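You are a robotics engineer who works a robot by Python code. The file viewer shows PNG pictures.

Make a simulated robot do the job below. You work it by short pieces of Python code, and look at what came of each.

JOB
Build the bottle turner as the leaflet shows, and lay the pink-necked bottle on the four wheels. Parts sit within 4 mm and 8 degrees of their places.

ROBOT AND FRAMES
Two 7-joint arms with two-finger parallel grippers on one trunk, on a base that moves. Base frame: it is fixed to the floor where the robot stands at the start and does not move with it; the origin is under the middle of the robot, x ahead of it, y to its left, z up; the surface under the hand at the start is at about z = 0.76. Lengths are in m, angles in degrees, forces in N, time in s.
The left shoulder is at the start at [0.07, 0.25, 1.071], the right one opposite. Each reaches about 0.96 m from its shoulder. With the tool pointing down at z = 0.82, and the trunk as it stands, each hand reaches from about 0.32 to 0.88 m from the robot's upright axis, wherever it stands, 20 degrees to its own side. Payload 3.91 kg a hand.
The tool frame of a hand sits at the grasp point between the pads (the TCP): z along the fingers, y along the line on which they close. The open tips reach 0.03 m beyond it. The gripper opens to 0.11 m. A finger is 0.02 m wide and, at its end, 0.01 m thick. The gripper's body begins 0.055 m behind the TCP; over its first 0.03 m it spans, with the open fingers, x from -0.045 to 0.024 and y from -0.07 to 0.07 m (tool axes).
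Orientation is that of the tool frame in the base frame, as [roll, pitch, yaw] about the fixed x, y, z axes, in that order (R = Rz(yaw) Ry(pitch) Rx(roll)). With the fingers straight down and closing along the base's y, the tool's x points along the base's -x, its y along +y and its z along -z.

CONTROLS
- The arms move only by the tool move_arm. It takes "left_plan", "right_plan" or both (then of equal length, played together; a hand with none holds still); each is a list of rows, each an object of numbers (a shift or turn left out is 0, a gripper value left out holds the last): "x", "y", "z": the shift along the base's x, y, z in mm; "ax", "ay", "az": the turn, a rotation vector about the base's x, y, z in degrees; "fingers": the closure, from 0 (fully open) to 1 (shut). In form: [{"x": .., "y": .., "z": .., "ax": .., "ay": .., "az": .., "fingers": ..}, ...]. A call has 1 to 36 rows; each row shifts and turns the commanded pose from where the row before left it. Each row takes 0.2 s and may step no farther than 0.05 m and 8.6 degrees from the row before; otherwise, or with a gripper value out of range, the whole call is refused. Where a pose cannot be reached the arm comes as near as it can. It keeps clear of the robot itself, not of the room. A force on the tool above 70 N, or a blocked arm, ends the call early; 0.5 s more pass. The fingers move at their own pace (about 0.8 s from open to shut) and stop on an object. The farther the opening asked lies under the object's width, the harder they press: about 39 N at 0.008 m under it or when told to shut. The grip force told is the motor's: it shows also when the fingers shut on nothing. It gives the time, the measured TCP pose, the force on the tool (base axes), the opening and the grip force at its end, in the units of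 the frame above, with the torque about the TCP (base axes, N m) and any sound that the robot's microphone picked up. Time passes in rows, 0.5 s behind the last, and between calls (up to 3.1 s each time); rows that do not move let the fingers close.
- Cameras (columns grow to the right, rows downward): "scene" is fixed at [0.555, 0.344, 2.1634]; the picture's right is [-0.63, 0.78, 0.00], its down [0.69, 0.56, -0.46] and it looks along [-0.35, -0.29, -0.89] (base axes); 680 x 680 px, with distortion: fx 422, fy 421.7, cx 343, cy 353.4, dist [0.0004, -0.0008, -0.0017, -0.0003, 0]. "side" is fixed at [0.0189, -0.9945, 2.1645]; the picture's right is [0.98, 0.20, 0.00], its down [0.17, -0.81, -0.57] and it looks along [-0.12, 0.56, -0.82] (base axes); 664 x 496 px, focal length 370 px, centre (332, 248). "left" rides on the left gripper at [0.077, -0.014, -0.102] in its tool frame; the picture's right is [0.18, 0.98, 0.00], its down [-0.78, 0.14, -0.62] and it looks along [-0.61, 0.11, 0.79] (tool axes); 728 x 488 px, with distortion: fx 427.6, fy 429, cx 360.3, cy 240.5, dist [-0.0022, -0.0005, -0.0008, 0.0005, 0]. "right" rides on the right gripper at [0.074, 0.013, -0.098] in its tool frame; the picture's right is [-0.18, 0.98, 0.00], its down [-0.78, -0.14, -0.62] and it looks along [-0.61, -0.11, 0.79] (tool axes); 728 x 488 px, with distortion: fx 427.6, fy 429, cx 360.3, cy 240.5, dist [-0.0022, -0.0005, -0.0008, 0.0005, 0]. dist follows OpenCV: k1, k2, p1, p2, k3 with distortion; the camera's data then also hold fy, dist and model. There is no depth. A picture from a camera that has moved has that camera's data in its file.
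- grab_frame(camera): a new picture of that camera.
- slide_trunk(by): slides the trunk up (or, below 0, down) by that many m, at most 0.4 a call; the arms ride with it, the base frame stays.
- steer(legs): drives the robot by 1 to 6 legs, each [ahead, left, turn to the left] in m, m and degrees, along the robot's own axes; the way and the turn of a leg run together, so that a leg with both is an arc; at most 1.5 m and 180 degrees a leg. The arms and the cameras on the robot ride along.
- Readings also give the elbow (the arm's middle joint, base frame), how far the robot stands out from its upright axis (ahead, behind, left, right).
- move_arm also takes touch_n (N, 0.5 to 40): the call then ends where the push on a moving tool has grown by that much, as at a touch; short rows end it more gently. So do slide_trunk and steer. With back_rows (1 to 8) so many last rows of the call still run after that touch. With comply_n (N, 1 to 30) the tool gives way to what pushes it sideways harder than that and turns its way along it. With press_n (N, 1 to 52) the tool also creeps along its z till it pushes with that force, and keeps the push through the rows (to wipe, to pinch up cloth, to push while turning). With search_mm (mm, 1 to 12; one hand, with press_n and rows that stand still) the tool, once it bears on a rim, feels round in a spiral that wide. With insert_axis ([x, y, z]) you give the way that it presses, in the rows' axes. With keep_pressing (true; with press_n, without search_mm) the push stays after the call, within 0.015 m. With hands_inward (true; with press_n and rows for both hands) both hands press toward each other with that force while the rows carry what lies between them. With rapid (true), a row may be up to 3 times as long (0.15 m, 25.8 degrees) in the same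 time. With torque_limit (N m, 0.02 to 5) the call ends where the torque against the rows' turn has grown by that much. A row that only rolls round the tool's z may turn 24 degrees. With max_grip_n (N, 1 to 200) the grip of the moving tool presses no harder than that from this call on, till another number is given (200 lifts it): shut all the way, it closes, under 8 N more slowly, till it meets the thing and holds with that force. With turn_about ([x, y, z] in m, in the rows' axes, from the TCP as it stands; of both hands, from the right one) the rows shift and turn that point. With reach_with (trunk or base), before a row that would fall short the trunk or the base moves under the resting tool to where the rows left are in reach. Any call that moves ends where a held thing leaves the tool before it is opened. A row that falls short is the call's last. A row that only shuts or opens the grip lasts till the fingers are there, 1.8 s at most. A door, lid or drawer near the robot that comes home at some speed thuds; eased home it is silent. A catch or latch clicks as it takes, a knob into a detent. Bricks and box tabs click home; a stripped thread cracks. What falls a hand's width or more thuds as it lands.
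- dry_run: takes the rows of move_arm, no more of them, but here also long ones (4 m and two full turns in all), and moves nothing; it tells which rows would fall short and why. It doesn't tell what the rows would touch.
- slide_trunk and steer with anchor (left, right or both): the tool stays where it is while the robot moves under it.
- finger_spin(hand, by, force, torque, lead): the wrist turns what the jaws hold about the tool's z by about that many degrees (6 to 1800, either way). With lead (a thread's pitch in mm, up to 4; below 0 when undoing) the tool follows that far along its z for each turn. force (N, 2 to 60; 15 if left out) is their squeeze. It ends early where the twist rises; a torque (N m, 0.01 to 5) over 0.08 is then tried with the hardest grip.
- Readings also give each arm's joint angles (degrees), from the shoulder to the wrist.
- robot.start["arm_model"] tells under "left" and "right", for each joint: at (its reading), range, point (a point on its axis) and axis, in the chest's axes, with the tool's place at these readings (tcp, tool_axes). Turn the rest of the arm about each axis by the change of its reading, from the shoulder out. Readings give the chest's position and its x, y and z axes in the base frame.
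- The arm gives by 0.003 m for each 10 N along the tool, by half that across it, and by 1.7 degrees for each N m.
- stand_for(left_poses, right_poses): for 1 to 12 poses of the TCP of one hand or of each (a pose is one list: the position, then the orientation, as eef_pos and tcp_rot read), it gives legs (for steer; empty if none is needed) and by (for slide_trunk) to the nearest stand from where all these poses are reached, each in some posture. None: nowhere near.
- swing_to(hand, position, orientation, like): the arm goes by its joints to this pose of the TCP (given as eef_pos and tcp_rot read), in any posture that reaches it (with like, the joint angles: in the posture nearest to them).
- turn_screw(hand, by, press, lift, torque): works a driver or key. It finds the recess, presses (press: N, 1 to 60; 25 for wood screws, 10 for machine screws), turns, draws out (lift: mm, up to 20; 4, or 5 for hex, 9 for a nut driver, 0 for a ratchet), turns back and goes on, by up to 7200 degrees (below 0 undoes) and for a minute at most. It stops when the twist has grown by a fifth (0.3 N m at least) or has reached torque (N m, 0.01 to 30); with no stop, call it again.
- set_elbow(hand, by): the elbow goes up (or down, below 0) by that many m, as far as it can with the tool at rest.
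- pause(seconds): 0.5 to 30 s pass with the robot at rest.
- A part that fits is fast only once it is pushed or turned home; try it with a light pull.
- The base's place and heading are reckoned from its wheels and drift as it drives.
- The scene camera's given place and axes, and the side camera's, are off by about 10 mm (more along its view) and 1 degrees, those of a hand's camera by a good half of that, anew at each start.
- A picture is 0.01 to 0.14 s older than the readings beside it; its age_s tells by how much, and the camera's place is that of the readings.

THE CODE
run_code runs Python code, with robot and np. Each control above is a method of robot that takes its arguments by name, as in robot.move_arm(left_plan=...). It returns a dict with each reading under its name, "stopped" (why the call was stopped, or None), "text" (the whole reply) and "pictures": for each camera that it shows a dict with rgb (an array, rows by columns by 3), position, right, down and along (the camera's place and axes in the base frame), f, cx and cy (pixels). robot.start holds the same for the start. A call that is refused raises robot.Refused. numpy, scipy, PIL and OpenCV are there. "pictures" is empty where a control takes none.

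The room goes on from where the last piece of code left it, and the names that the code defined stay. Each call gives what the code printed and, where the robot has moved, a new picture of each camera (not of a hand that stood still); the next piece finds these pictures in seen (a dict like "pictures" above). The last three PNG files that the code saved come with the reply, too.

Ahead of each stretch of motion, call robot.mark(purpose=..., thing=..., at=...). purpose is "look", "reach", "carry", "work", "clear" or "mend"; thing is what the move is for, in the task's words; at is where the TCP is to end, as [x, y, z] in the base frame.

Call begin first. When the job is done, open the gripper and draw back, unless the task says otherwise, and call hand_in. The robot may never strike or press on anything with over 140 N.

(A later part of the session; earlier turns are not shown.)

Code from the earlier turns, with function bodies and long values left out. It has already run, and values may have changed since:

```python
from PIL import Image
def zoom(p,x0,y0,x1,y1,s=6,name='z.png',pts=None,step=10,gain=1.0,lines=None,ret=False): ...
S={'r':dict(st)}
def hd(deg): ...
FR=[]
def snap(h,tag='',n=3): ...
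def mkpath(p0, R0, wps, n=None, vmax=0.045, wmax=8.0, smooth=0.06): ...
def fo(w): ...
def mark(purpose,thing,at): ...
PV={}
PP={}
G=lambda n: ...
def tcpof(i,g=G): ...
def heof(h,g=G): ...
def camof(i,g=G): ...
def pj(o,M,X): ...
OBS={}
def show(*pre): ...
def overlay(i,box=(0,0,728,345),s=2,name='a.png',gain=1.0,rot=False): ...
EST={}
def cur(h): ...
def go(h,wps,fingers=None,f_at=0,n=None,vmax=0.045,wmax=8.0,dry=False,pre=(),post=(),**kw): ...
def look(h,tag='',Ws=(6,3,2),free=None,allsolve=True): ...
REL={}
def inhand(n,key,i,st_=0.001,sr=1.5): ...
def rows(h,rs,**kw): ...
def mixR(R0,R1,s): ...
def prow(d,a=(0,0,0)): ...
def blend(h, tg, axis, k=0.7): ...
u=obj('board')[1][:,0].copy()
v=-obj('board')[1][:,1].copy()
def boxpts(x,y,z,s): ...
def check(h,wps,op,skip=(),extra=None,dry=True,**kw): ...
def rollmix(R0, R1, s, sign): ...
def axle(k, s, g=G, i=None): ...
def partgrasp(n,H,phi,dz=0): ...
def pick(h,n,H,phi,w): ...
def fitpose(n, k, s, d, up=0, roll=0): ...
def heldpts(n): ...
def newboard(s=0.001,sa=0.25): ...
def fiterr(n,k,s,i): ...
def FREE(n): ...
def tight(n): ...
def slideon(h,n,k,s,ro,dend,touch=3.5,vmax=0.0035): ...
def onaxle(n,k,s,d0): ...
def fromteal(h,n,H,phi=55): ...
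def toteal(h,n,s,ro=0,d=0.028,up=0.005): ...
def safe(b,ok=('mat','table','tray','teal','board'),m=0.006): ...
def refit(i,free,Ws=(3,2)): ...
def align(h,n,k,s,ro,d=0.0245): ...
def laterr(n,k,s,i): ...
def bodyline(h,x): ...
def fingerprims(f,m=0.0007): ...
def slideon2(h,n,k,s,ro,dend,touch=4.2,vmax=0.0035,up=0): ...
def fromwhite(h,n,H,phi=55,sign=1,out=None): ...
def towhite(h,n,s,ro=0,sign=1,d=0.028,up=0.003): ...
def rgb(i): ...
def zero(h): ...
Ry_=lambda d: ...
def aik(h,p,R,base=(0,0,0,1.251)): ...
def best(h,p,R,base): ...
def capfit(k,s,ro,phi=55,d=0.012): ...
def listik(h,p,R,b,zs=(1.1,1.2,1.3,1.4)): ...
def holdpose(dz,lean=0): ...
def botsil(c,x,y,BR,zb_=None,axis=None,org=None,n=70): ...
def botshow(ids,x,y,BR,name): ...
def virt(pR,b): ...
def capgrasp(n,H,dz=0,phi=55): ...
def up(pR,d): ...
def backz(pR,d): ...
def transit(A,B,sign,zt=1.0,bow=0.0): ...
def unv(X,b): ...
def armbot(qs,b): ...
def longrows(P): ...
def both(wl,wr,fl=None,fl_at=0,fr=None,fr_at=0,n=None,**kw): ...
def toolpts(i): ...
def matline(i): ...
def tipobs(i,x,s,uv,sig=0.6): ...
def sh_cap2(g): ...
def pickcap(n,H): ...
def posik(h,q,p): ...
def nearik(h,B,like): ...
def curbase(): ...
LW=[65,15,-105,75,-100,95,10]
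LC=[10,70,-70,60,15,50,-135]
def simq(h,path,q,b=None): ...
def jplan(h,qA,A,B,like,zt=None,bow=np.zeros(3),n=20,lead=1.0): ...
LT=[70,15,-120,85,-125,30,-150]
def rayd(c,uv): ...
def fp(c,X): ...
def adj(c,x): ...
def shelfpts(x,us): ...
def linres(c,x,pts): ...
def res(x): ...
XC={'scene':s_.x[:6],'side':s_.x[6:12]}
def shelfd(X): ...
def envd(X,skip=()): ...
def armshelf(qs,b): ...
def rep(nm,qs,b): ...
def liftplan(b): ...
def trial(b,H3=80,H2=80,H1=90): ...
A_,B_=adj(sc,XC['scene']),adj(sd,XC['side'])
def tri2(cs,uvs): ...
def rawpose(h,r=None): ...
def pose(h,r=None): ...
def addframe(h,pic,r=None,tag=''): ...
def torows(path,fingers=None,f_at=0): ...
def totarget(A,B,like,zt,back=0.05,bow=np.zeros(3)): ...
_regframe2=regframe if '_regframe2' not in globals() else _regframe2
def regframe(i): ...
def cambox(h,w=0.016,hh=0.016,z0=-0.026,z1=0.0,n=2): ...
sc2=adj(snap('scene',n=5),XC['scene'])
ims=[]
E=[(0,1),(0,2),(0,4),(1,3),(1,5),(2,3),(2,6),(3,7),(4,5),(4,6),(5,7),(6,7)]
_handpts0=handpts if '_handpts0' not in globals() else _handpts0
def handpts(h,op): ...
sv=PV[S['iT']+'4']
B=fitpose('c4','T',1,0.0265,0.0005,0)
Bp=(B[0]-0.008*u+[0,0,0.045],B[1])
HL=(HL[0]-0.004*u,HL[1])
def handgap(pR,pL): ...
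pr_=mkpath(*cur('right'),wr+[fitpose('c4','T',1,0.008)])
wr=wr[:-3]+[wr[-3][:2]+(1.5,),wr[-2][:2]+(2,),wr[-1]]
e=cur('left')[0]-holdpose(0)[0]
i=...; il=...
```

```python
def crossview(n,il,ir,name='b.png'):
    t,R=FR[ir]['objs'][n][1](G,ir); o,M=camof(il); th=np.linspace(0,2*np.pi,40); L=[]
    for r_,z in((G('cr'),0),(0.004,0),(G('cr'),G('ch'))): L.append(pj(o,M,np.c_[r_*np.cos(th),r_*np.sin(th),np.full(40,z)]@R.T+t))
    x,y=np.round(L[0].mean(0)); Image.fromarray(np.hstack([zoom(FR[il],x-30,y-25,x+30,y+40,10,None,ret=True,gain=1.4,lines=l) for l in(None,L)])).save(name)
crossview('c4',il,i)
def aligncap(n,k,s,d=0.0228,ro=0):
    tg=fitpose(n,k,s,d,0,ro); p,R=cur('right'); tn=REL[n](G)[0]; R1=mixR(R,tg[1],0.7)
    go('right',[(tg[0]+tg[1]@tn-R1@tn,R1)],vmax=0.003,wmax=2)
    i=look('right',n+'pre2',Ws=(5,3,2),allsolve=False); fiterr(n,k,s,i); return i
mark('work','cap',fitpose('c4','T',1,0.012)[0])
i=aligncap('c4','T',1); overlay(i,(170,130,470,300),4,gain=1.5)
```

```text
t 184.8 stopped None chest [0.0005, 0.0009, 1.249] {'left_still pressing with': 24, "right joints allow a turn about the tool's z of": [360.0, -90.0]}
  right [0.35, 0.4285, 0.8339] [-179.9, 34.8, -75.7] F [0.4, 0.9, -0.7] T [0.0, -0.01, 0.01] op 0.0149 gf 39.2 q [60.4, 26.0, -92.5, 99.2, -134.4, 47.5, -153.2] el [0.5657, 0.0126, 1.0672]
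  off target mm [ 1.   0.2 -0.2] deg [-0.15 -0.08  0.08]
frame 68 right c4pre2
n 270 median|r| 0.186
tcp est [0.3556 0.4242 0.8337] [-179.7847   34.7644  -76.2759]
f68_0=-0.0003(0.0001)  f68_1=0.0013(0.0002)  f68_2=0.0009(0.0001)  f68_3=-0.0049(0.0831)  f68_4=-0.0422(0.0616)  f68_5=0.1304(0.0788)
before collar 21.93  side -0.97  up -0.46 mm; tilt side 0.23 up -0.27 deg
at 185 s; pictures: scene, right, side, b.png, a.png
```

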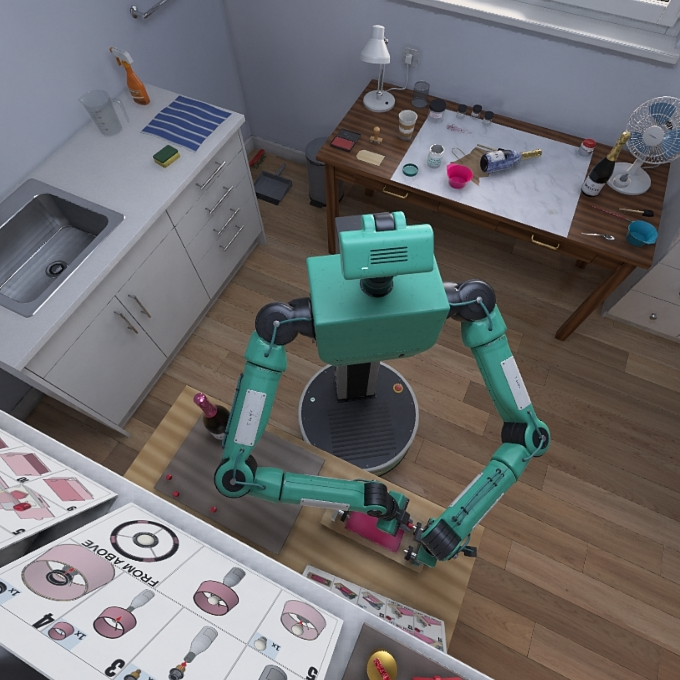

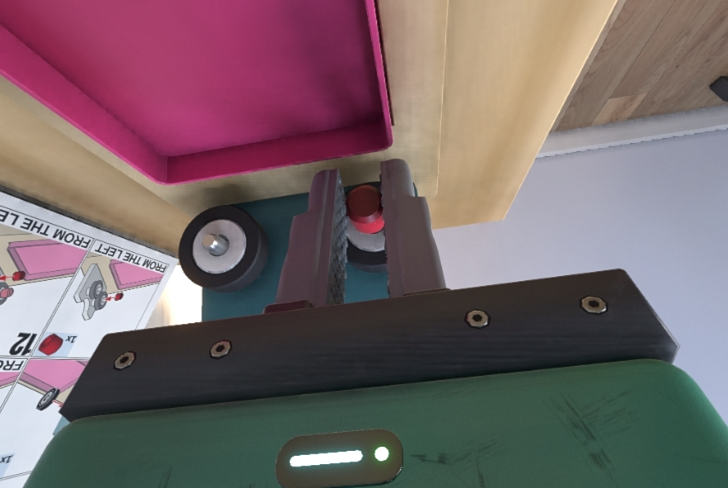

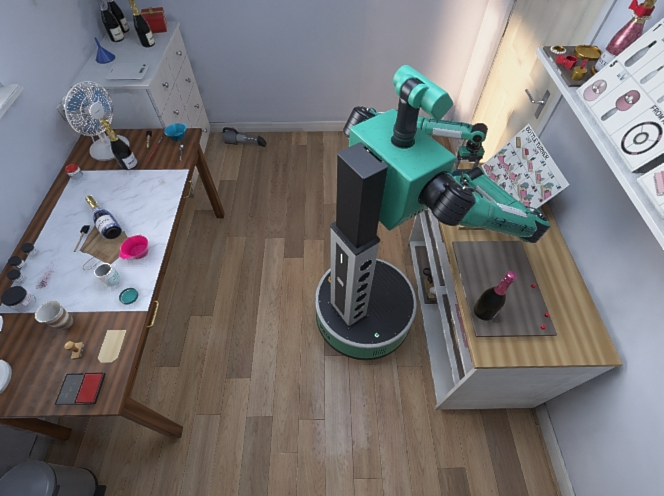

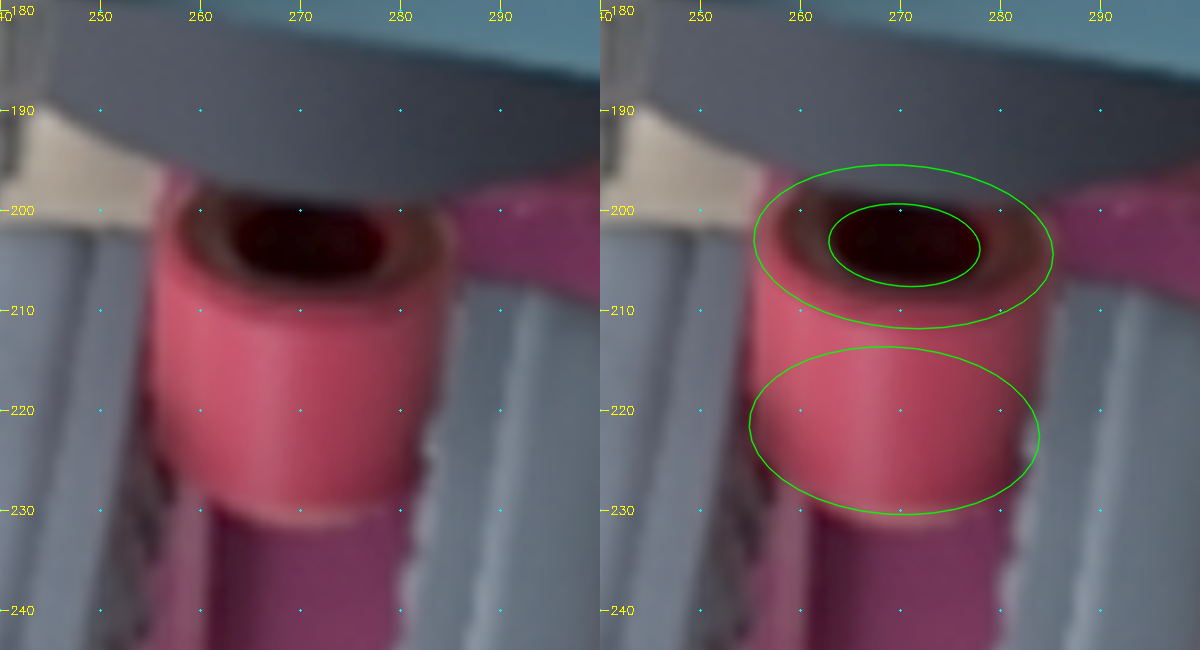

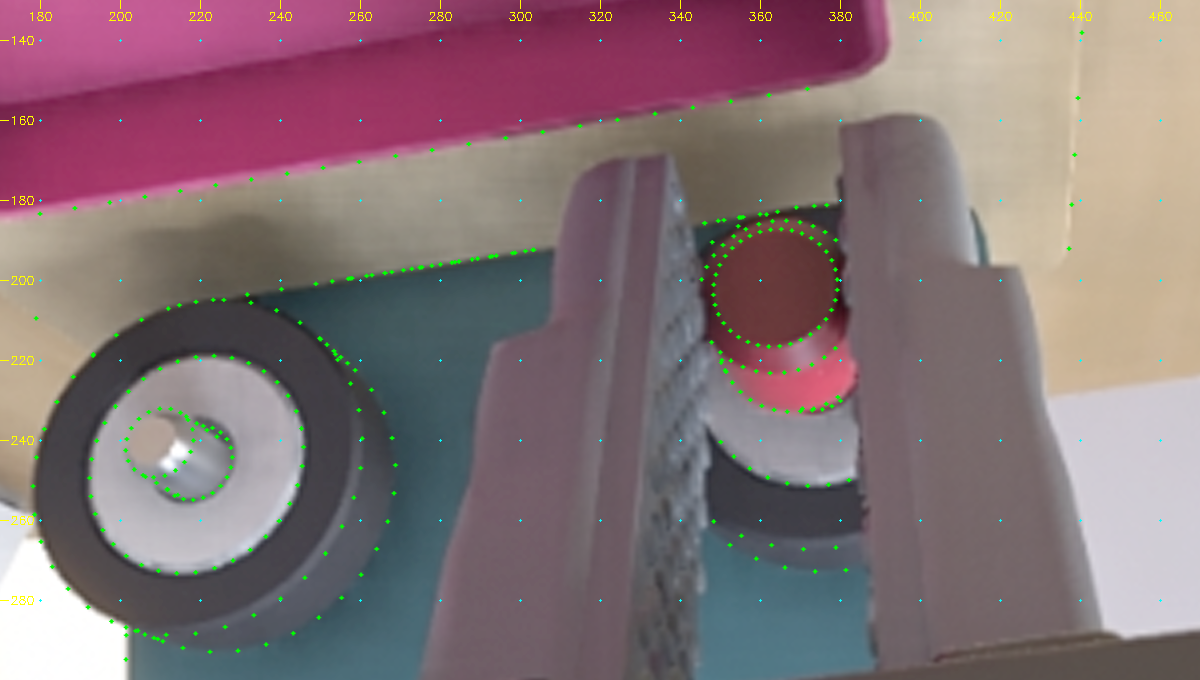

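```python
def capstate(n,k,s,tag,loose=True,ov=True):
    if loose:
        S['nk']=S.get('nk',0)+1; key='h%s_%d_'%(n,S['nk']); inhand(n,key,max(j for j,f in enumerate(FR) if f['h']=='right'),0.001,1.5)
        for kk in'35': PP[key+kk]=(0.,0.3)
    else: key='zz'
    newboard(0.0005,0.15)
    i=look('right',n+tag,Ws=(5,3,2,2),free=(key,S['B'],S['iT'],S['iW']),allsolve=False); d=fiterr(n,k,s,i); show(key,[S['B']+x for x in('x','y','yaw')]+[S['i'+k]+'4'])
    c,a=axle(k,s); F=np.array(S['r']['right_ft_force']); Fm=np.array(S['r']['right_mean force']); print('force along axle %.1f (mean %.1f)'%(F@a,Fm@a))
    if ov: overlay(i,(170,130,470,300) if (k=='T')==(s==1) else (270,110,570,300),4,gain=1.5)
    return i,d
c,a=axle('T',1); blend('right',fitpose('c4','T',1,0.021),a,0.55)
go('right',[fitpose('c4','T',1,0.0205)+(2,),fitpose('c4','T',1,0.009)],vmax=0.0022,touch_n=13,post=[{},{}])
print(S['r']['left_ft_force'])
i,d=capstate('c4','T',1,'on')
```

```text
t 187.2 stopped None chest [0.001, 0.0016, 1.2507] {'left_mean force': [-3.39, 0.26, 23.9], 'left_still pressing with': 24, 'right_mean force': [1.01, -8.72, 3.41], "right joints allow a turn about the tool's z of": [360.0, -90.0], 'heard': 'snap'}
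  right [0.3474, 0.4374, 0.8348] [179.7, 34.9, -76.3] F [0.7, -8.7, 3.1] T [-0.09, 0.01, 0.05] op 0.0149 gf 39.3 q [60.5, 24.6, -92.3, 97.8, -134.1, 47.4, -153.0] el [0.5607, 0.0227, 1.0654]
  off target mm [ 1.7 -4.2  0.7] deg [-0.18  0.21 -0.27]
[-4.2, 0.3, 23.1]
frame 69 right c4on
n 268 median|r| 0.227
n 268 median|r| 0.236
tcp est [0.3522 0.4323 0.8344] [179.8708  34.9033 -77.0419]
f69_0=-0.0005(0.0005)  f69_1=0.0002(0.0005)  f69_2=0.0002(0.0002)  f69_3=-0.0151(0.1104)  f69_4=-0.0242(0.0844)  f69_5=-0.0223(0.1026)
before collar 14.17  side 0.33  up 0.47 mm; tilt side -0.33 up 0.24 deg
hc4_1_0=0.0004(0.0004)  hc4_1_1=0.0001(0.0001)  hc4_1_2=-0.0006(0.0006)  hc4_1_3=0.0056(0.2952)  hc4_1_4=-0.1076(0.6133)  hc4_1_5=0.0072(0.2904)
B15_x=0.4054(0.0004)  B15_y=0.3685(0.0004)  B15_yaw=103.6836(0.1148)  iT15_4=-0.1713(0.1623)
force along axle -8.6 (mean -8.7)
at 187 s; pictures: scene, right, side, a.png
```

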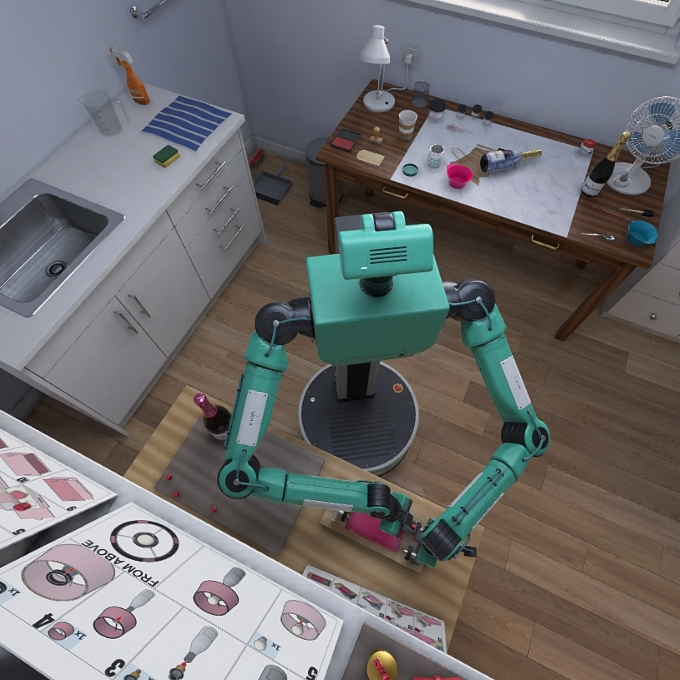

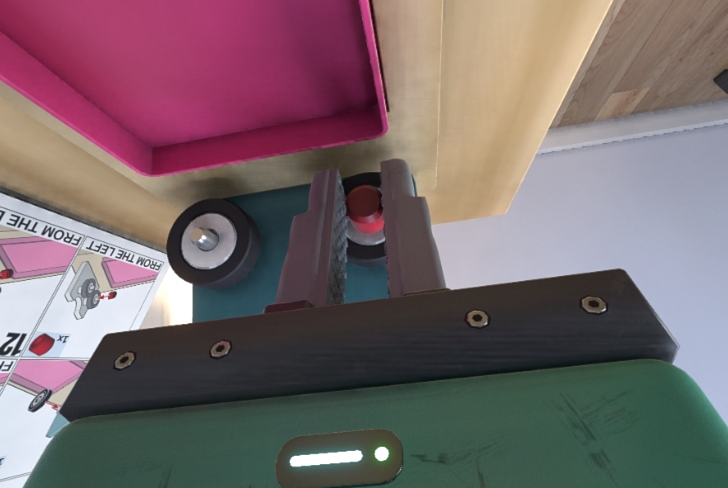

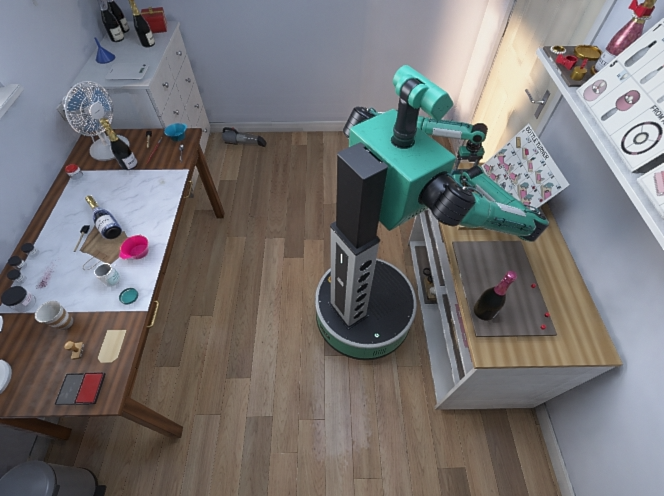

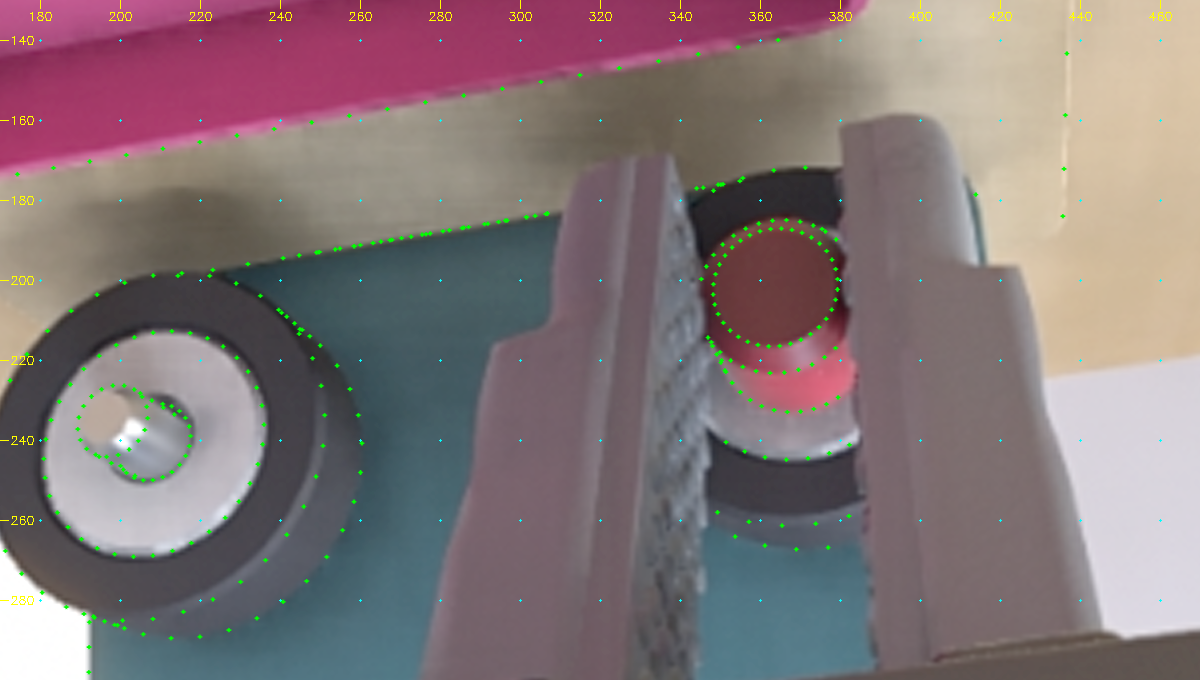

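```python
c,a=axle('T',1)
rows('right',[prow(-3.2*a)]*2+[{},{}])
i,d=capstate('c4','T',1,'pull',loose=False)
```

```text
t 188.2 stopped None chest [0.0013, 0.0019, 1.2491] {'left_mean force': [-2.35, -2.01, 24.43], 'left_still pressing with': 24, 'right_mean force': [-1.24, 4.68, -0.66], "right joints allow a turn about the tool's z of": [360.0, -90.0]}
  right [0.3474, 0.4373, 0.8347] [179.8, 35.3, -76.2] F [-1.0, 4.3, -0.9] T [-0.03, -0.03, 0.02] op 0.0149 gf 39.1 q [60.3, 25.0, -92.2, 98.2, -134.7, 47.2, -152.7] el [0.5595, 0.0187, 1.0669]
frame 70 right c4pull
n 267 median|r| 0.237
n 268 median|r| 0.238
tcp est [0.3523 0.432  0.8342] [179.964   35.3018 -76.9224]
f70_0=-0.0003(0.0005)  f70_1=0.0002(0.0005)  f70_2=0.0001(0.0002)  f70_3=-0.0128(0.1106)  f70_4=-0.0294(0.0848)  f70_5=-0.0161(0.1028)
before collar 14.27  side 0.35  up 0.46 mm; tilt side -0.26 up 0.64 deg

B16_x=0.4055(0.0004)  B16_y=0.3685(0.0004)  B16_yaw=103.7048(0.1153)  iT16_4=-0.1697(0.1630)
force along axle 4.4 (mean 4.8)
at 188 s; pictures: scene, side, a.png
```

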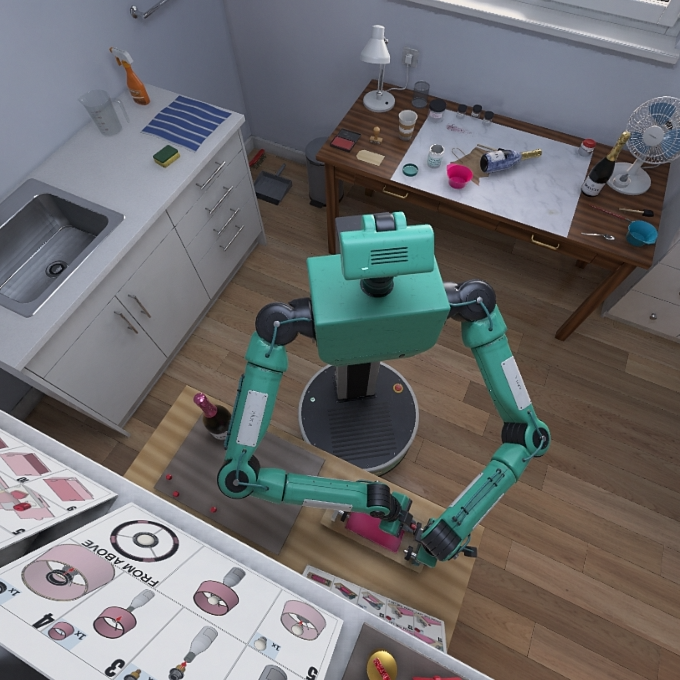

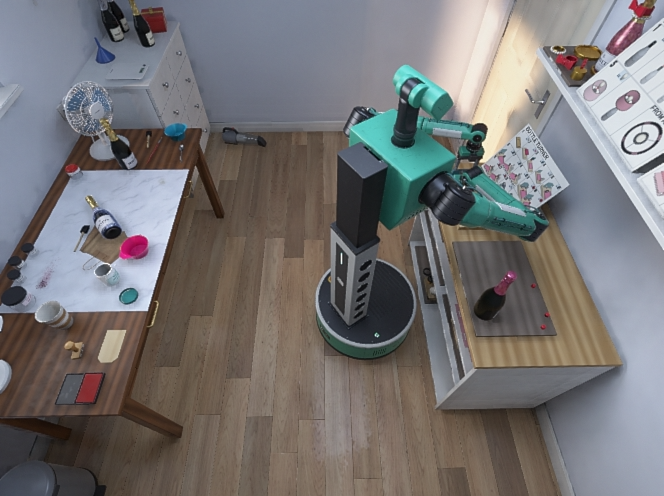

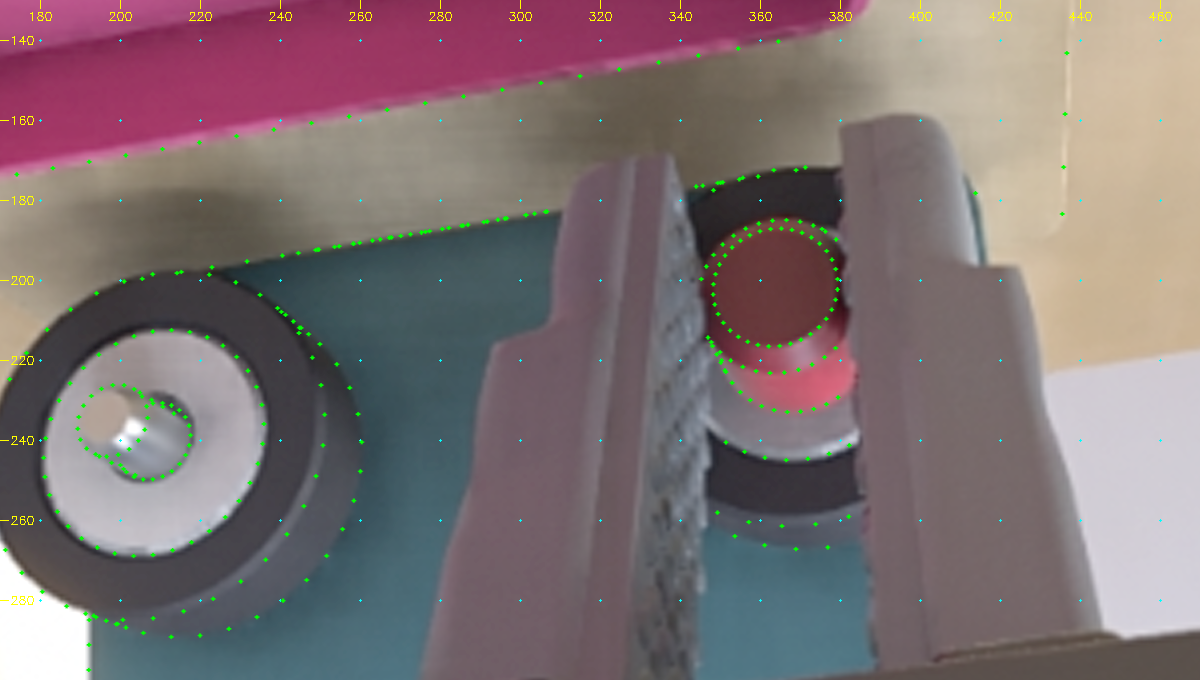

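```python
def tocap(n,H,k,zt=0.98):
    A=cur('right'); c,a=axle(k,1); Ap=(A[0]-0.014*a+[0,0,0.045],A[1]); g=capgrasp(n,H); Bp=(g[0]-0.012*hd(H)+[0,0,0.036],g[1])
    w=totarget(Ap,Bp,LC,zt,back=0)
    return [Ap+(2.5,)]+w[:-2]+[w[-2]+(1.3,),w[-1]+(2,)]
def okpath(b_,m=0.006): return all(d>m or (n in('finger','part') and (k<1 or d>0.0025)) for (n,e),(d,k) in b_.items())
mark('clear','cap',cur('right')[0])
rows('right',[{'fingers':fo(0.034)}]); EST.pop('right')
onaxle('c4','T',1,0.0137); S['held']=None
i=look('right','c4rel',Ws=(5,3,2),free='onc4',allsolve=False); show('onc4')
wr=tocap('c3',80,'T'); b_=check('right',wr,0.034,skip=('c4',))
if okpath(b_):
    mark('reach','cap',capgrasp('c3',80)[0]); go('right',wr)
    i=look('right','prec3',Ws=(8,5,3,2),free=('c3x','c3y')); overlay(i)
```

```text
t 189.2 stopped None chest [0.0016, 0.0018, 1.2491] {'left_mean force': [-2.99, -0.35, 24.05], 'left_still pressing with': 24, 'right_mean force': [-0.01, 0.56, 0.39], "right joints allow a turn about the tool's z of": [360.0, -90.0]}
  right [0.3479, 0.4368, 0.8339] [179.8, 35.2, -76.3] F [0.9, 1.6, 0.0] T [0.02, 0.01, -0.02] op 0.0339 gf 0.1 q [60.4, 25.0, -92.3, 98.1, -134.5, 47.2, -152.8] el [0.5588, 0.0155, 1.0643]
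frame 71 right c4rel
n 329 median|r| 0.276
tcp est [0.3532 0.4317 0.8338] [179.9865  35.1084 -77.0065]
f71_0=-0.0005(0.0001)  f71_1=0.0006(0.0002)  f71_2=0.0003(0.0001)  f71_3=-0.0812(0.0770)  f71_4=-0.0559(0.0596)  f71_5=-0.0575(0.0825)
onc4=0.0131(0.0002)
 30 [  52.   99. -121.   78.   29.   54. -146.] margin [102.  42.  26.  22.  32.  55.  20.] bottle 0.059 shelf 0.142 step 7.0 [ 0.5  -0.42  1.27]
33 rows, max step [43.7  7.8] every row is in reach
0 [0.353 0.432 0.834] [  60.   26.  -92.   98. -135.   47. -152.] 0.0 [0.56 0.01 1.07]
4 [0.366 0.4   0.895] [  64.   32.  -90.  108. -129.   52. -152.] 0.0 [ 0.59 -0.02  1.1 ]
8 [0.437 0.258 0.961] [  68.   55.  -84.  121. -100.   57. -151.] 0.0 [ 0.62 -0.16  1.16]
12 [0.496 0.142 0.98 ] [  66.   74.  -81.  122.  -76.   60. -148.] 0.0 [ 0.59 -0.29  1.2 ]
16 [0.541 0.051 0.978] [  62.   88.  -82.  117.  -57.   59. -146.] 0.0 [ 0.54 -0.37  1.24]
20 [ 0.582 -0.03   0.965] [  57.   98.  -88.  110.  -36.   57. -146.] 0.0 [ 0.5  -0.41  1.27]
24 [ 0.624 -0.112  0.939] [  54.  103.  -97.  100.  -14.   56. -146.] 0.0 [ 0.48 -0.43  1.29]
28 [ 0.669 -0.203  0.896] [  54.  104. -110.   89.   10.   55. -146.] 0.0 [ 0.47 -0.43  1.29]
32 [ 0.702 -0.268  0.843] [  53.  100. -120.   79.   27.   54. -146.] 0.0 [ 0.49 -0.42  1.27]
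33 [ 0.706 -0.274  0.836] [  52.   99. -121.   78.   29.   54. -146.] 0.0 [ 0.5  -0.42  1.27]
clearance: finger/w2 4@0.0, finger/tray 7@0.0, finger/teal 12@0.5, finger/board 17@0.0, camera/w1 17@0.0, finger/w4 24@0.0
t 196.9 stopped None chest [0.0023, -0.0013, 1.2487] {'left_still pressing with': 24, "right joints allow a turn about the tool's z of": [320.0, -30.0]}
  right [0.7103, -0.2662, 0.8346] [179.9, -55.0, 80.6] F [0.3, 0.0, 0.5] T [-0.01, 0.02, -0.02] op 0.0339 gf 0.0 q [52.4, 98.7, -120.0, 78.8, 28.3, 53.2, -145.5] el [0.4983, -0.416, 1.2664]
  off target mm [ 1.1 -1.7 -1.6] deg [-0.01 -0.06 -0.25]
frame 72 right prec3
n 154 median|r| 0.196
n 13490 median|r| 0.197
n 13489 median|r| 0.196
tcp est [ 0.706  -0.2751  0.8353] [179.8938 -55.0396  79.8858]
f72_0=-0.0002(0.0006)  f72_1=0.0008(0.0006)  f72_2=0.0002(0.0005)  f72_3=0.0155(0.1109)  f72_4=0.0196(0.1159)  f72_5=-0.0049(0.0936)
at 197 s; pictures: scene, right, side, a.png
```

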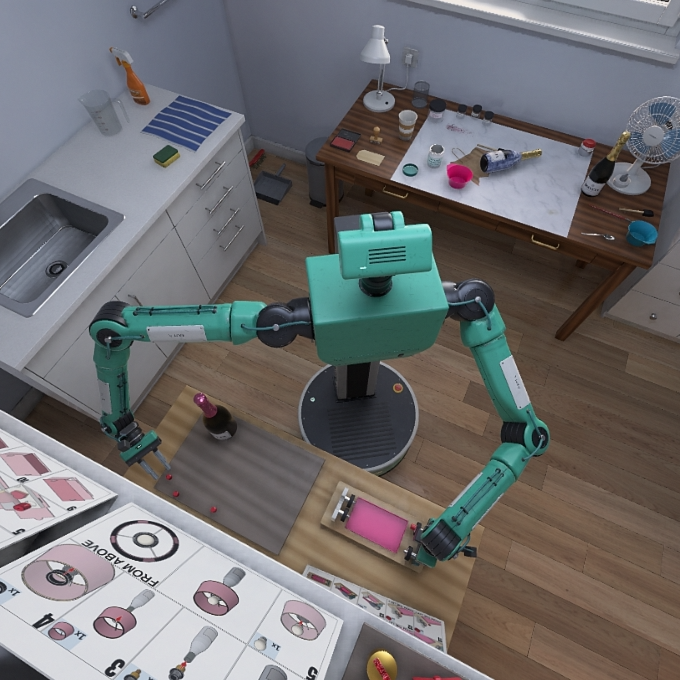

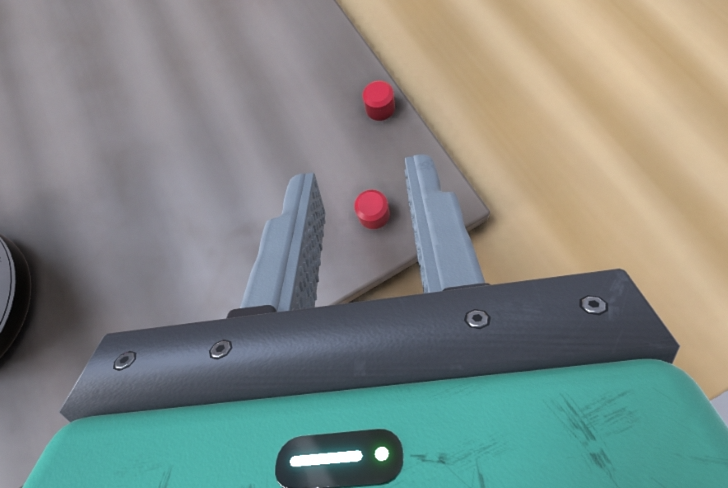

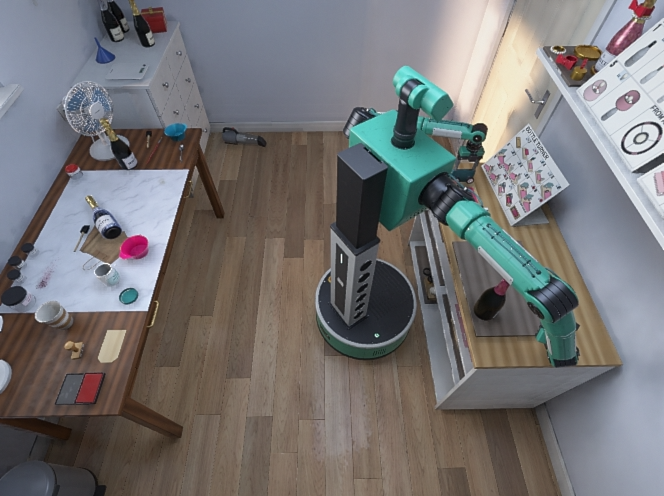

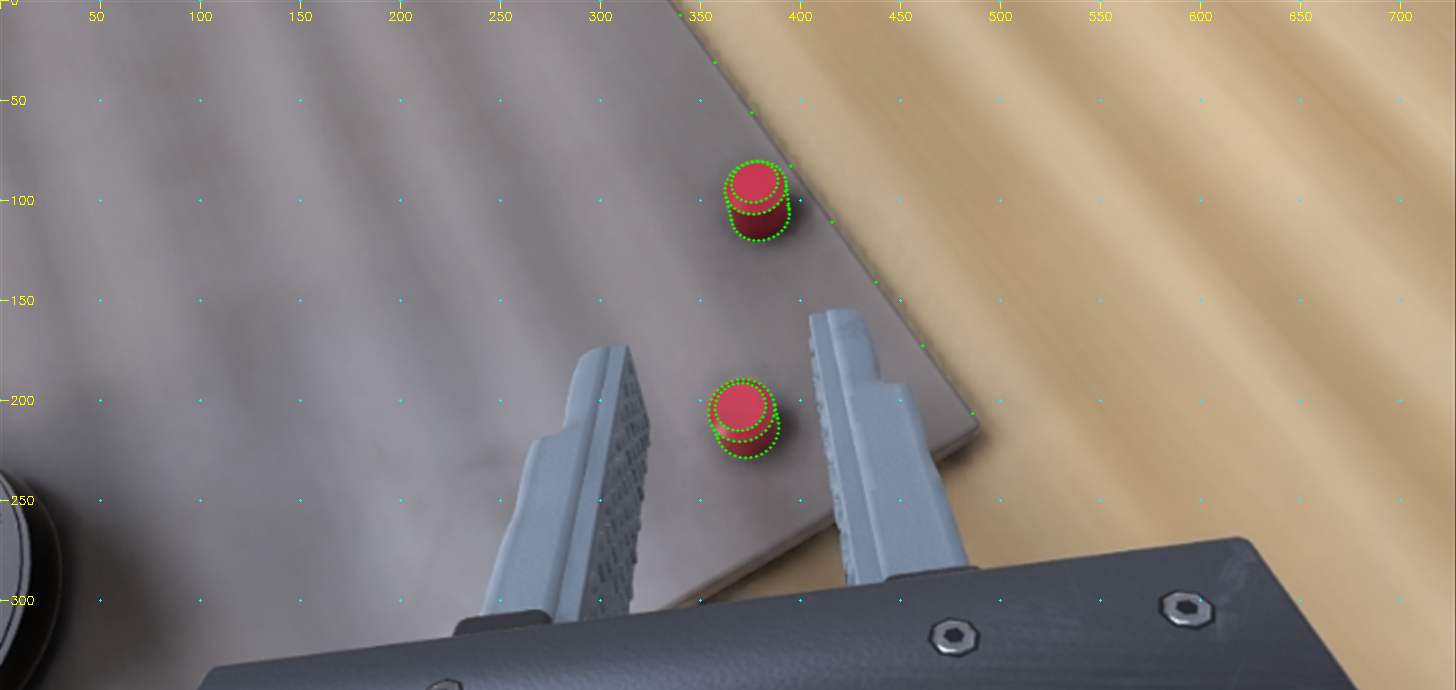

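```python
def toaxle(n,k,s,ro=0,zt=0.98,d=0.026):
    A=cur('right'); c,a=axle(k,s); Ap=up(A,0.036); B=fitpose(n,k,s,d,-0.0005,ro); Bp=(B[0]-0.008*a+[0,0,0.04],B[1])
    w=totarget(Ap,Bp,LT if k=='T' else LW,zt,back=0)
    return [Ap+(1.5,)]+w[:-1]+[w[-1]+(1.6,),B+(3,)]
def ncap(w): return min(36,len(mkpath(*cur('right'),w))-1)
ig=pickcap('c3',80); S['held']='c3'
if abs(S['r']['right_opening']-0.015)<0.002:
    wr=toaxle('c3','T',-1); b_=check('right',wr,0.015,skip=('c3',),extra=heldpts('c3'),n=ncap(wr)); print([round(handgap(w,cur('left')),3) for w in wr[-5:]])
    if okpath(b_):
        mark('carry','cap',wr[-1][0]); go('right',wr,n=ncap(wr))
        newboard(0.0005,0.15); i=look('right','c3pre',Ws=(6,4,3,2),free=FREE('c3')); show(S['B'],'hc3_'); fiterr('c3','T',-1,i); overlay(i,(270,110,570,300),4,'b.png',gain=1.5)
```

```text
t 198.3 stopped None chest [0.0025, -0.0011, 1.2487] {'left_still pressing with': 24, "right joints allow a turn about the tool's z of": [320.0, -20.0]}
  right [0.7104, -0.2545, 0.8006] [179.9, -55.0, 80.6] F [-0.1, -0.1, 0.5] T [-0.01, -0.01, -0.01] op 0.0339 gf 0.2 q [51.4, 93.2, -123.6, 75.5, 35.1, 54.1, -150.4] el [0.5156, -0.3962, 1.2451]
  off target mm [-0.9 -1.2  0.5] deg [-0.01 -0.06 -0.23]
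t 199.0 stopped None chest [0.0024, -0.0012, 1.2487] {'left_mean force': [-3.73, 0.81, 24.11], 'left_still pressing with': 24, 'right_mean force': [0.12, 0.6, -0.29], "right joints allow a turn about the tool's z of": [320.0, -20.0]}
  right [0.7104, -0.2545, 0.8009] [179.9, -55.0, 80.5] F [-0.3, -0.2, 0.0] T [0.0, 0.04, 0.0] op 0.0145 gf 33.8 q [51.4, 93.2, -123.5, 75.5, 35.0, 54.0, -150.4] el [0.5156, -0.3962, 1.2451]
frame 73 right c3grip
n 147 median|r| 0.17
n 148 median|r| 0.167
tcp est [ 0.707  -0.2632  0.8011] [179.9608 -55.0266  79.772 ]
f73_0=-0.0002(0.0002)  f73_1=0.0010(0.0004)  f73_2=-0.0007(0.0005)  f73_3=-0.0009(0.1147)  f73_4=0.0187(0.1152)  f73_5=-0.0128(0.1069)
c3x=0.7108(0.0000)  c3y=-0.2463(0.0000)  c3gx=0.7102(0.0002)  c3gy=-0.2460(0.0002)
in hand [-0.0135  0.      0.0308] [ 0.8194  0.0004 -0.5732] corner [-0.01    0.      0.0305]
 28 [  71.   31.  -98.   97. -120.   42. -161.] margin [98. 42. 27. 29. 44. 64. 11.] bottle 0.064 shelf 0.134 step 8.0 [ 0.6  -0.    1.13]
32 rows, max step [43.8  7.8] every row is in reach
0 [ 0.707 -0.263  0.801] [  51.   93. -124.   75.   36.   54. -151.] 0.0001 [ 0.52 -0.4   1.24]
4 [ 0.682 -0.202  0.89 ] [  56.  104. -113.   91.   16.   50. -147.] 0.0 [ 0.47 -0.44  1.29]
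8 [ 0.638 -0.093  0.943] [  58.  104. -101.  102.   -4.   48. -151.] 0.0 [ 0.48 -0.44  1.28]
12 [0.599 0.003 0.97 ] [  60.   97.  -92.  110.  -25.   47. -154.] 0.0 [ 0.51 -0.41  1.26]
16 [0.561 0.097 0.98 ] [  64.   86.  -87.  114.  -46.   46. -155.] 0.0 [ 0.55 -0.36  1.23]
20 [0.521 0.196 0.975] [  68.   71.  -87.  114.  -68.   45. -157.] 0.0 [ 0.6  -0.27  1.19]
24 [0.476 0.308 0.947] [  72.   52.  -91.  110.  -93.   44. -160.] 0.0 [ 0.62 -0.15  1.17]
28 [0.431 0.418 0.885] [  71.   33.  -97.   98. -118.   42. -161.] 0.0 [ 0.6  -0.02  1.13]
32 [0.426 0.436 0.836] [  68.   29.  -99.   92. -122.   39. -161.] 0.0001 [0.59 0.01 1.11]
clearance: part/mat 0@0.0, finger/mat 3@0.0, part/table 5@0.0, part/teal 7@31.5, finger/table 8@0.0, finger/tray 8@32.0, finger/teal 10@32.0, camera/w3 12@32.0, part/tray 13@32.0, part/w4 15@32.0, stalk/w3 17@32.0, finger/w4 18@32.0, finger/board 19@32.0, camera/white 19@32.0, camera/w1 21@32.0, part/board 24@32.0
[np.float64(0.121), np.float64(0.092), np.float64(0.066), np.float64(0.033), np.float64(0.045)]
t 205.9 stopped None chest [0.0023, 0.0025, 1.2494] {'left_still pressing with': 24, "right joints allow a turn about the tool's z of": [330.0, -90.0]}
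  right [0.4205, 0.442, 0.8365] [-179.7, 35.0, -75.7] F [0.7, -0.5, -0.1] T [0.01, 0.01, 0.02] op 0.0145 gf 33.6 q [65.6, 28.6, -95.3, 92.6, -123.2, 40.6, -163.0] el [0.5839, 0.0074, 1.0997]
  off target mm [0.7 0.6 0.9] deg [ 0.23 -0.2  -0.12]
frame 74 right c3pre
n 298 median|r| 0.185
n 13935 median|r| 0.196
n 13935 median|r| 0.196
tcp est [0.4264 0.4363 0.8361] [-179.561    35.0326  -76.2318]
f74_0=0.0002(0.0006)  f74_1=0.0006(0.0006)  f74_2=-0.0000(0.0003)  f74_3=0.0048(0.1066)  f74_4=-0.0379(0.0937)  f74_5=0.0787(0.1057)
B17_x=0.4054(0.0004)  B17_y=0.3684(0.0005)  B17_yaw=103.5854(0.1211)
hc3_0=0.0000(0.0002)  hc3_1=0.0000(0.0001)  hc3_2=-0.0000(0.0003)  hc3_3=0.0139(0.1988)  hc3_4=-0.1319(0.3435)  hc3_5=0.0192(0.1976)
before collar 25.46  side -0.63  up 0.29 mm; tilt side 0.09 up 0.26 deg
at 206 s; pictures: scene, right, side, a.png, b.png
```

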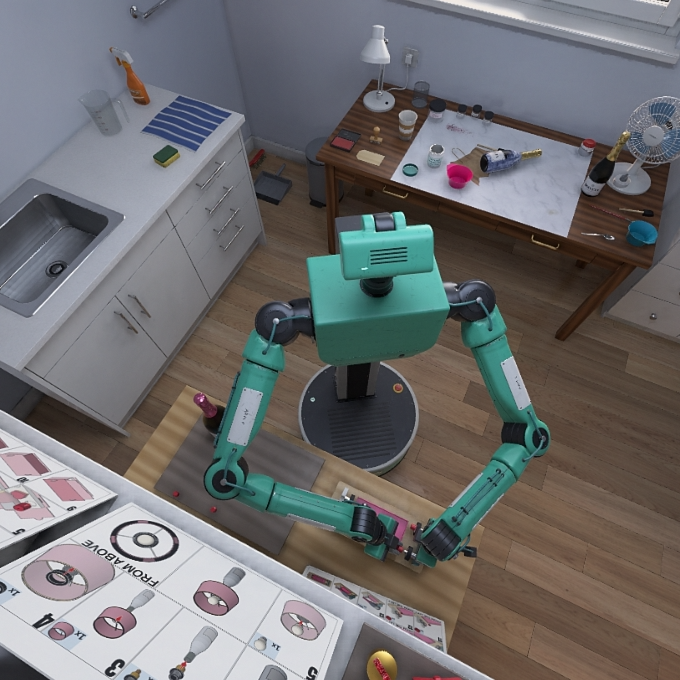

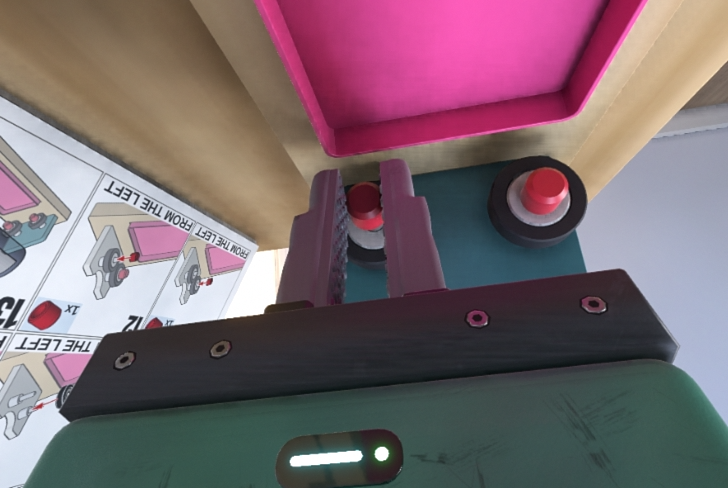

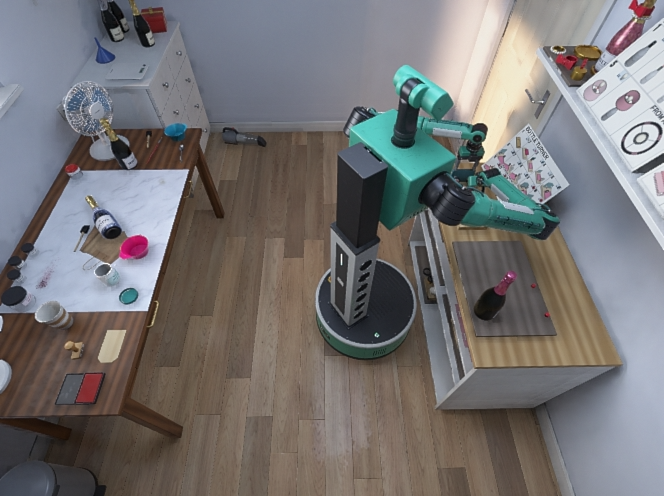

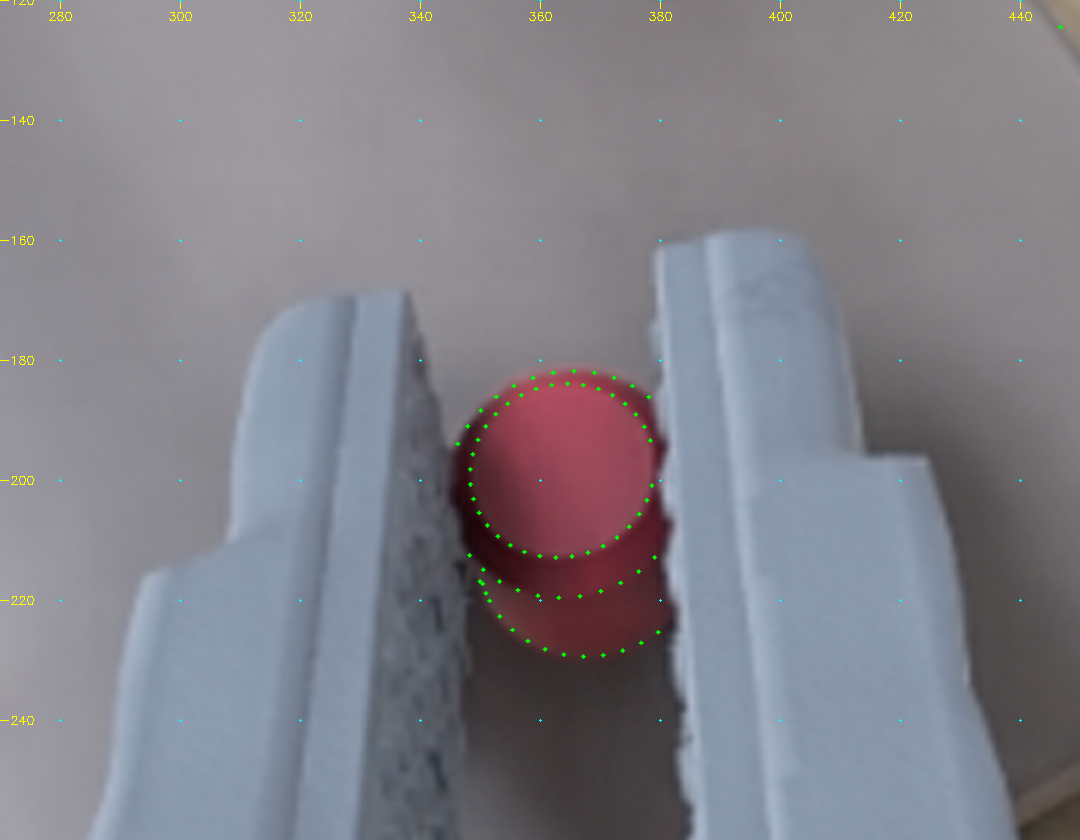

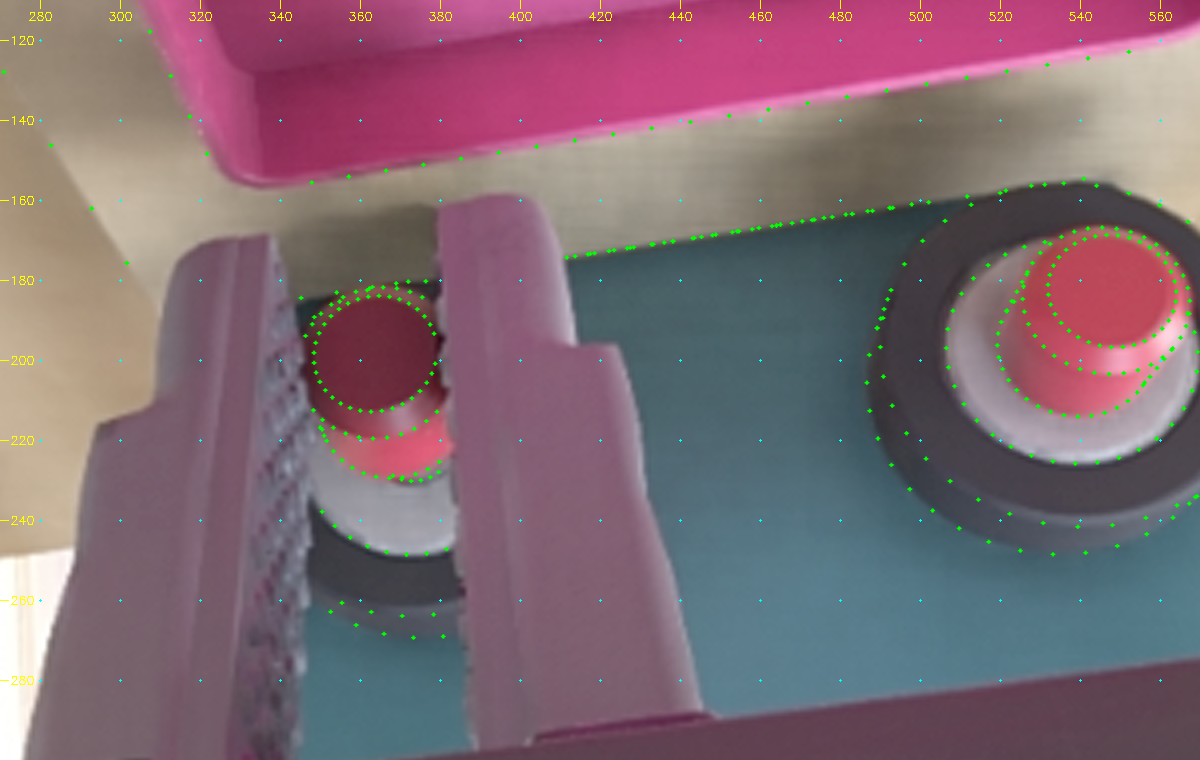

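```python
def presscap(n,k,s,ro=0,dend=0.009,dz=0.0):
    c,a=axle(k,s); mark('work','cap',fitpose(n,k,s,0.013,0,ro)[0]); blend('right',fitpose(n,k,s,0.022,0,ro),a,0.6)
    r=go('right',[fitpose(n,k,s,0.0225,0,ro)+(1.2,),fitpose(n,k,s,dend,dz,ro)],vmax=0.0026,touch_n=14,post=[{},{}])
    i,d=capstate(n,k,s,'on',loose=False); return r.get('heard'),np.array(r['right_mean force'])@a if 'right_mean force' in r else np.array(r['right_ft_force'])@a,d
def pullcap(n,k,s,F,extra=0):
    c,a=axle(k,s); D=(4.5-F)*0.47+extra
    r=rows('right',[prow(-D/2*a)]*2+[{},{}]); i,d=capstate(n,k,s,'pull',loose=False); return np.array(r['right_mean force'])@a,d
hrd,F,d=presscap('c3','T',-1)
if hrd=='snap': print(pullcap('c3','T',-1,F))
```

```text
t 208.4 stopped None chest [0.0029, -0.0001, 1.2494] {'left_mean force': [-2.45, 1.71, 23.03], 'left_still pressing with': 24, 'right_mean force': [3.02, -9.6, 1.91], "right joints allow a turn about the tool's z of": [320.0, -80.0], 'heard': 'snap'}
  right [0.4174, 0.4542, 0.8357] [-179.8, 34.8, -75.7] F [1.9, -9.1, 2.3] T [-0.09, -0.06, 0.05] op 0.0145 gf 34.2 q [66.0, 26.6, -95.2, 90.2, -122.1, 41.0, -163.6] el [0.5746, 0.0209, 1.0983]
  off target mm [ 1.2 -3.5 -0.2] deg [ 0.06 -0.15  0.02]
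frame 75 right c3on
n 304 median|r| 0.17
n 304 median|r| 0.164
tcp est [0.423  0.4485 0.8361] [-179.62     34.7647  -76.2686]
f75_0=0.0004(0.0005)  f75_1=-0.0000(0.0005)  f75_2=0.0001(0.0002)  f75_3=-0.0189(0.1061)  f75_4=-0.0130(0.0891)  f75_5=0.0444(0.1054)
before collar 12.98  side 0.01  up 0.12 mm; tilt side -0.05 up -0.01 deg

B18_x=0.4053(0.0004)  B18_y=0.3684(0.0004)  B18_yaw=103.5326(0.1201)  iT18_4=-0.0528(0.1438)
force along axle -9.3 (mean -10.0)
t 209.4 stopped None chest [0.0027, 0.0026, 1.2498] {'left_mean force': [-1.67, -1.72, 24.27], 'left_still pressing with': 24, 'right_mean force': [1.76, 4.67, 1.14], "right joints allow a turn about the tool's z of": [330.0, -80.0]}
  right [0.4174, 0.454, 0.8355] [-179.7, 35.1, -75.7] F [1.1, 4.9, -0.2] T [0.06, -0.01, 0.02] op 0.0145 gf 34.1 q [65.7, 27.0, -95.1, 90.8, -122.8, 40.6, -163.2] el [0.5765, 0.0166, 1.0972]
frame 76 right c3pull
n 296 median|r| 0.185
n 296 median|r| 0.184
tcp est [0.4231 0.4482 0.8359] [-179.5291   35.1714  -76.283 ]
f76_0=-0.0002(0.0005)  f76_1=0.0004(0.0005)  f76_2=0.0003(0.0002)  f76_3=0.0129(0.1051)  f76_4=-0.0240(0.0890)  f76_5=0.0229(0.1055)
before collar 13.11  side -0.02  up 0.16 mm; tilt side -0.09 up 0.46 deg

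B19_x=0.4053(0.0004)  B19_y=0.3683(0.0004)  B19_yaw=103.4853(0.1202)  iT19_4=-0.1154(0.1426)
force along axle 4.5 (mean 4.1)
(np.float64(4.128621219946115), np.float64(0.01311183746463397))
at 209 s; pictures: scene, right, side, a.png
```

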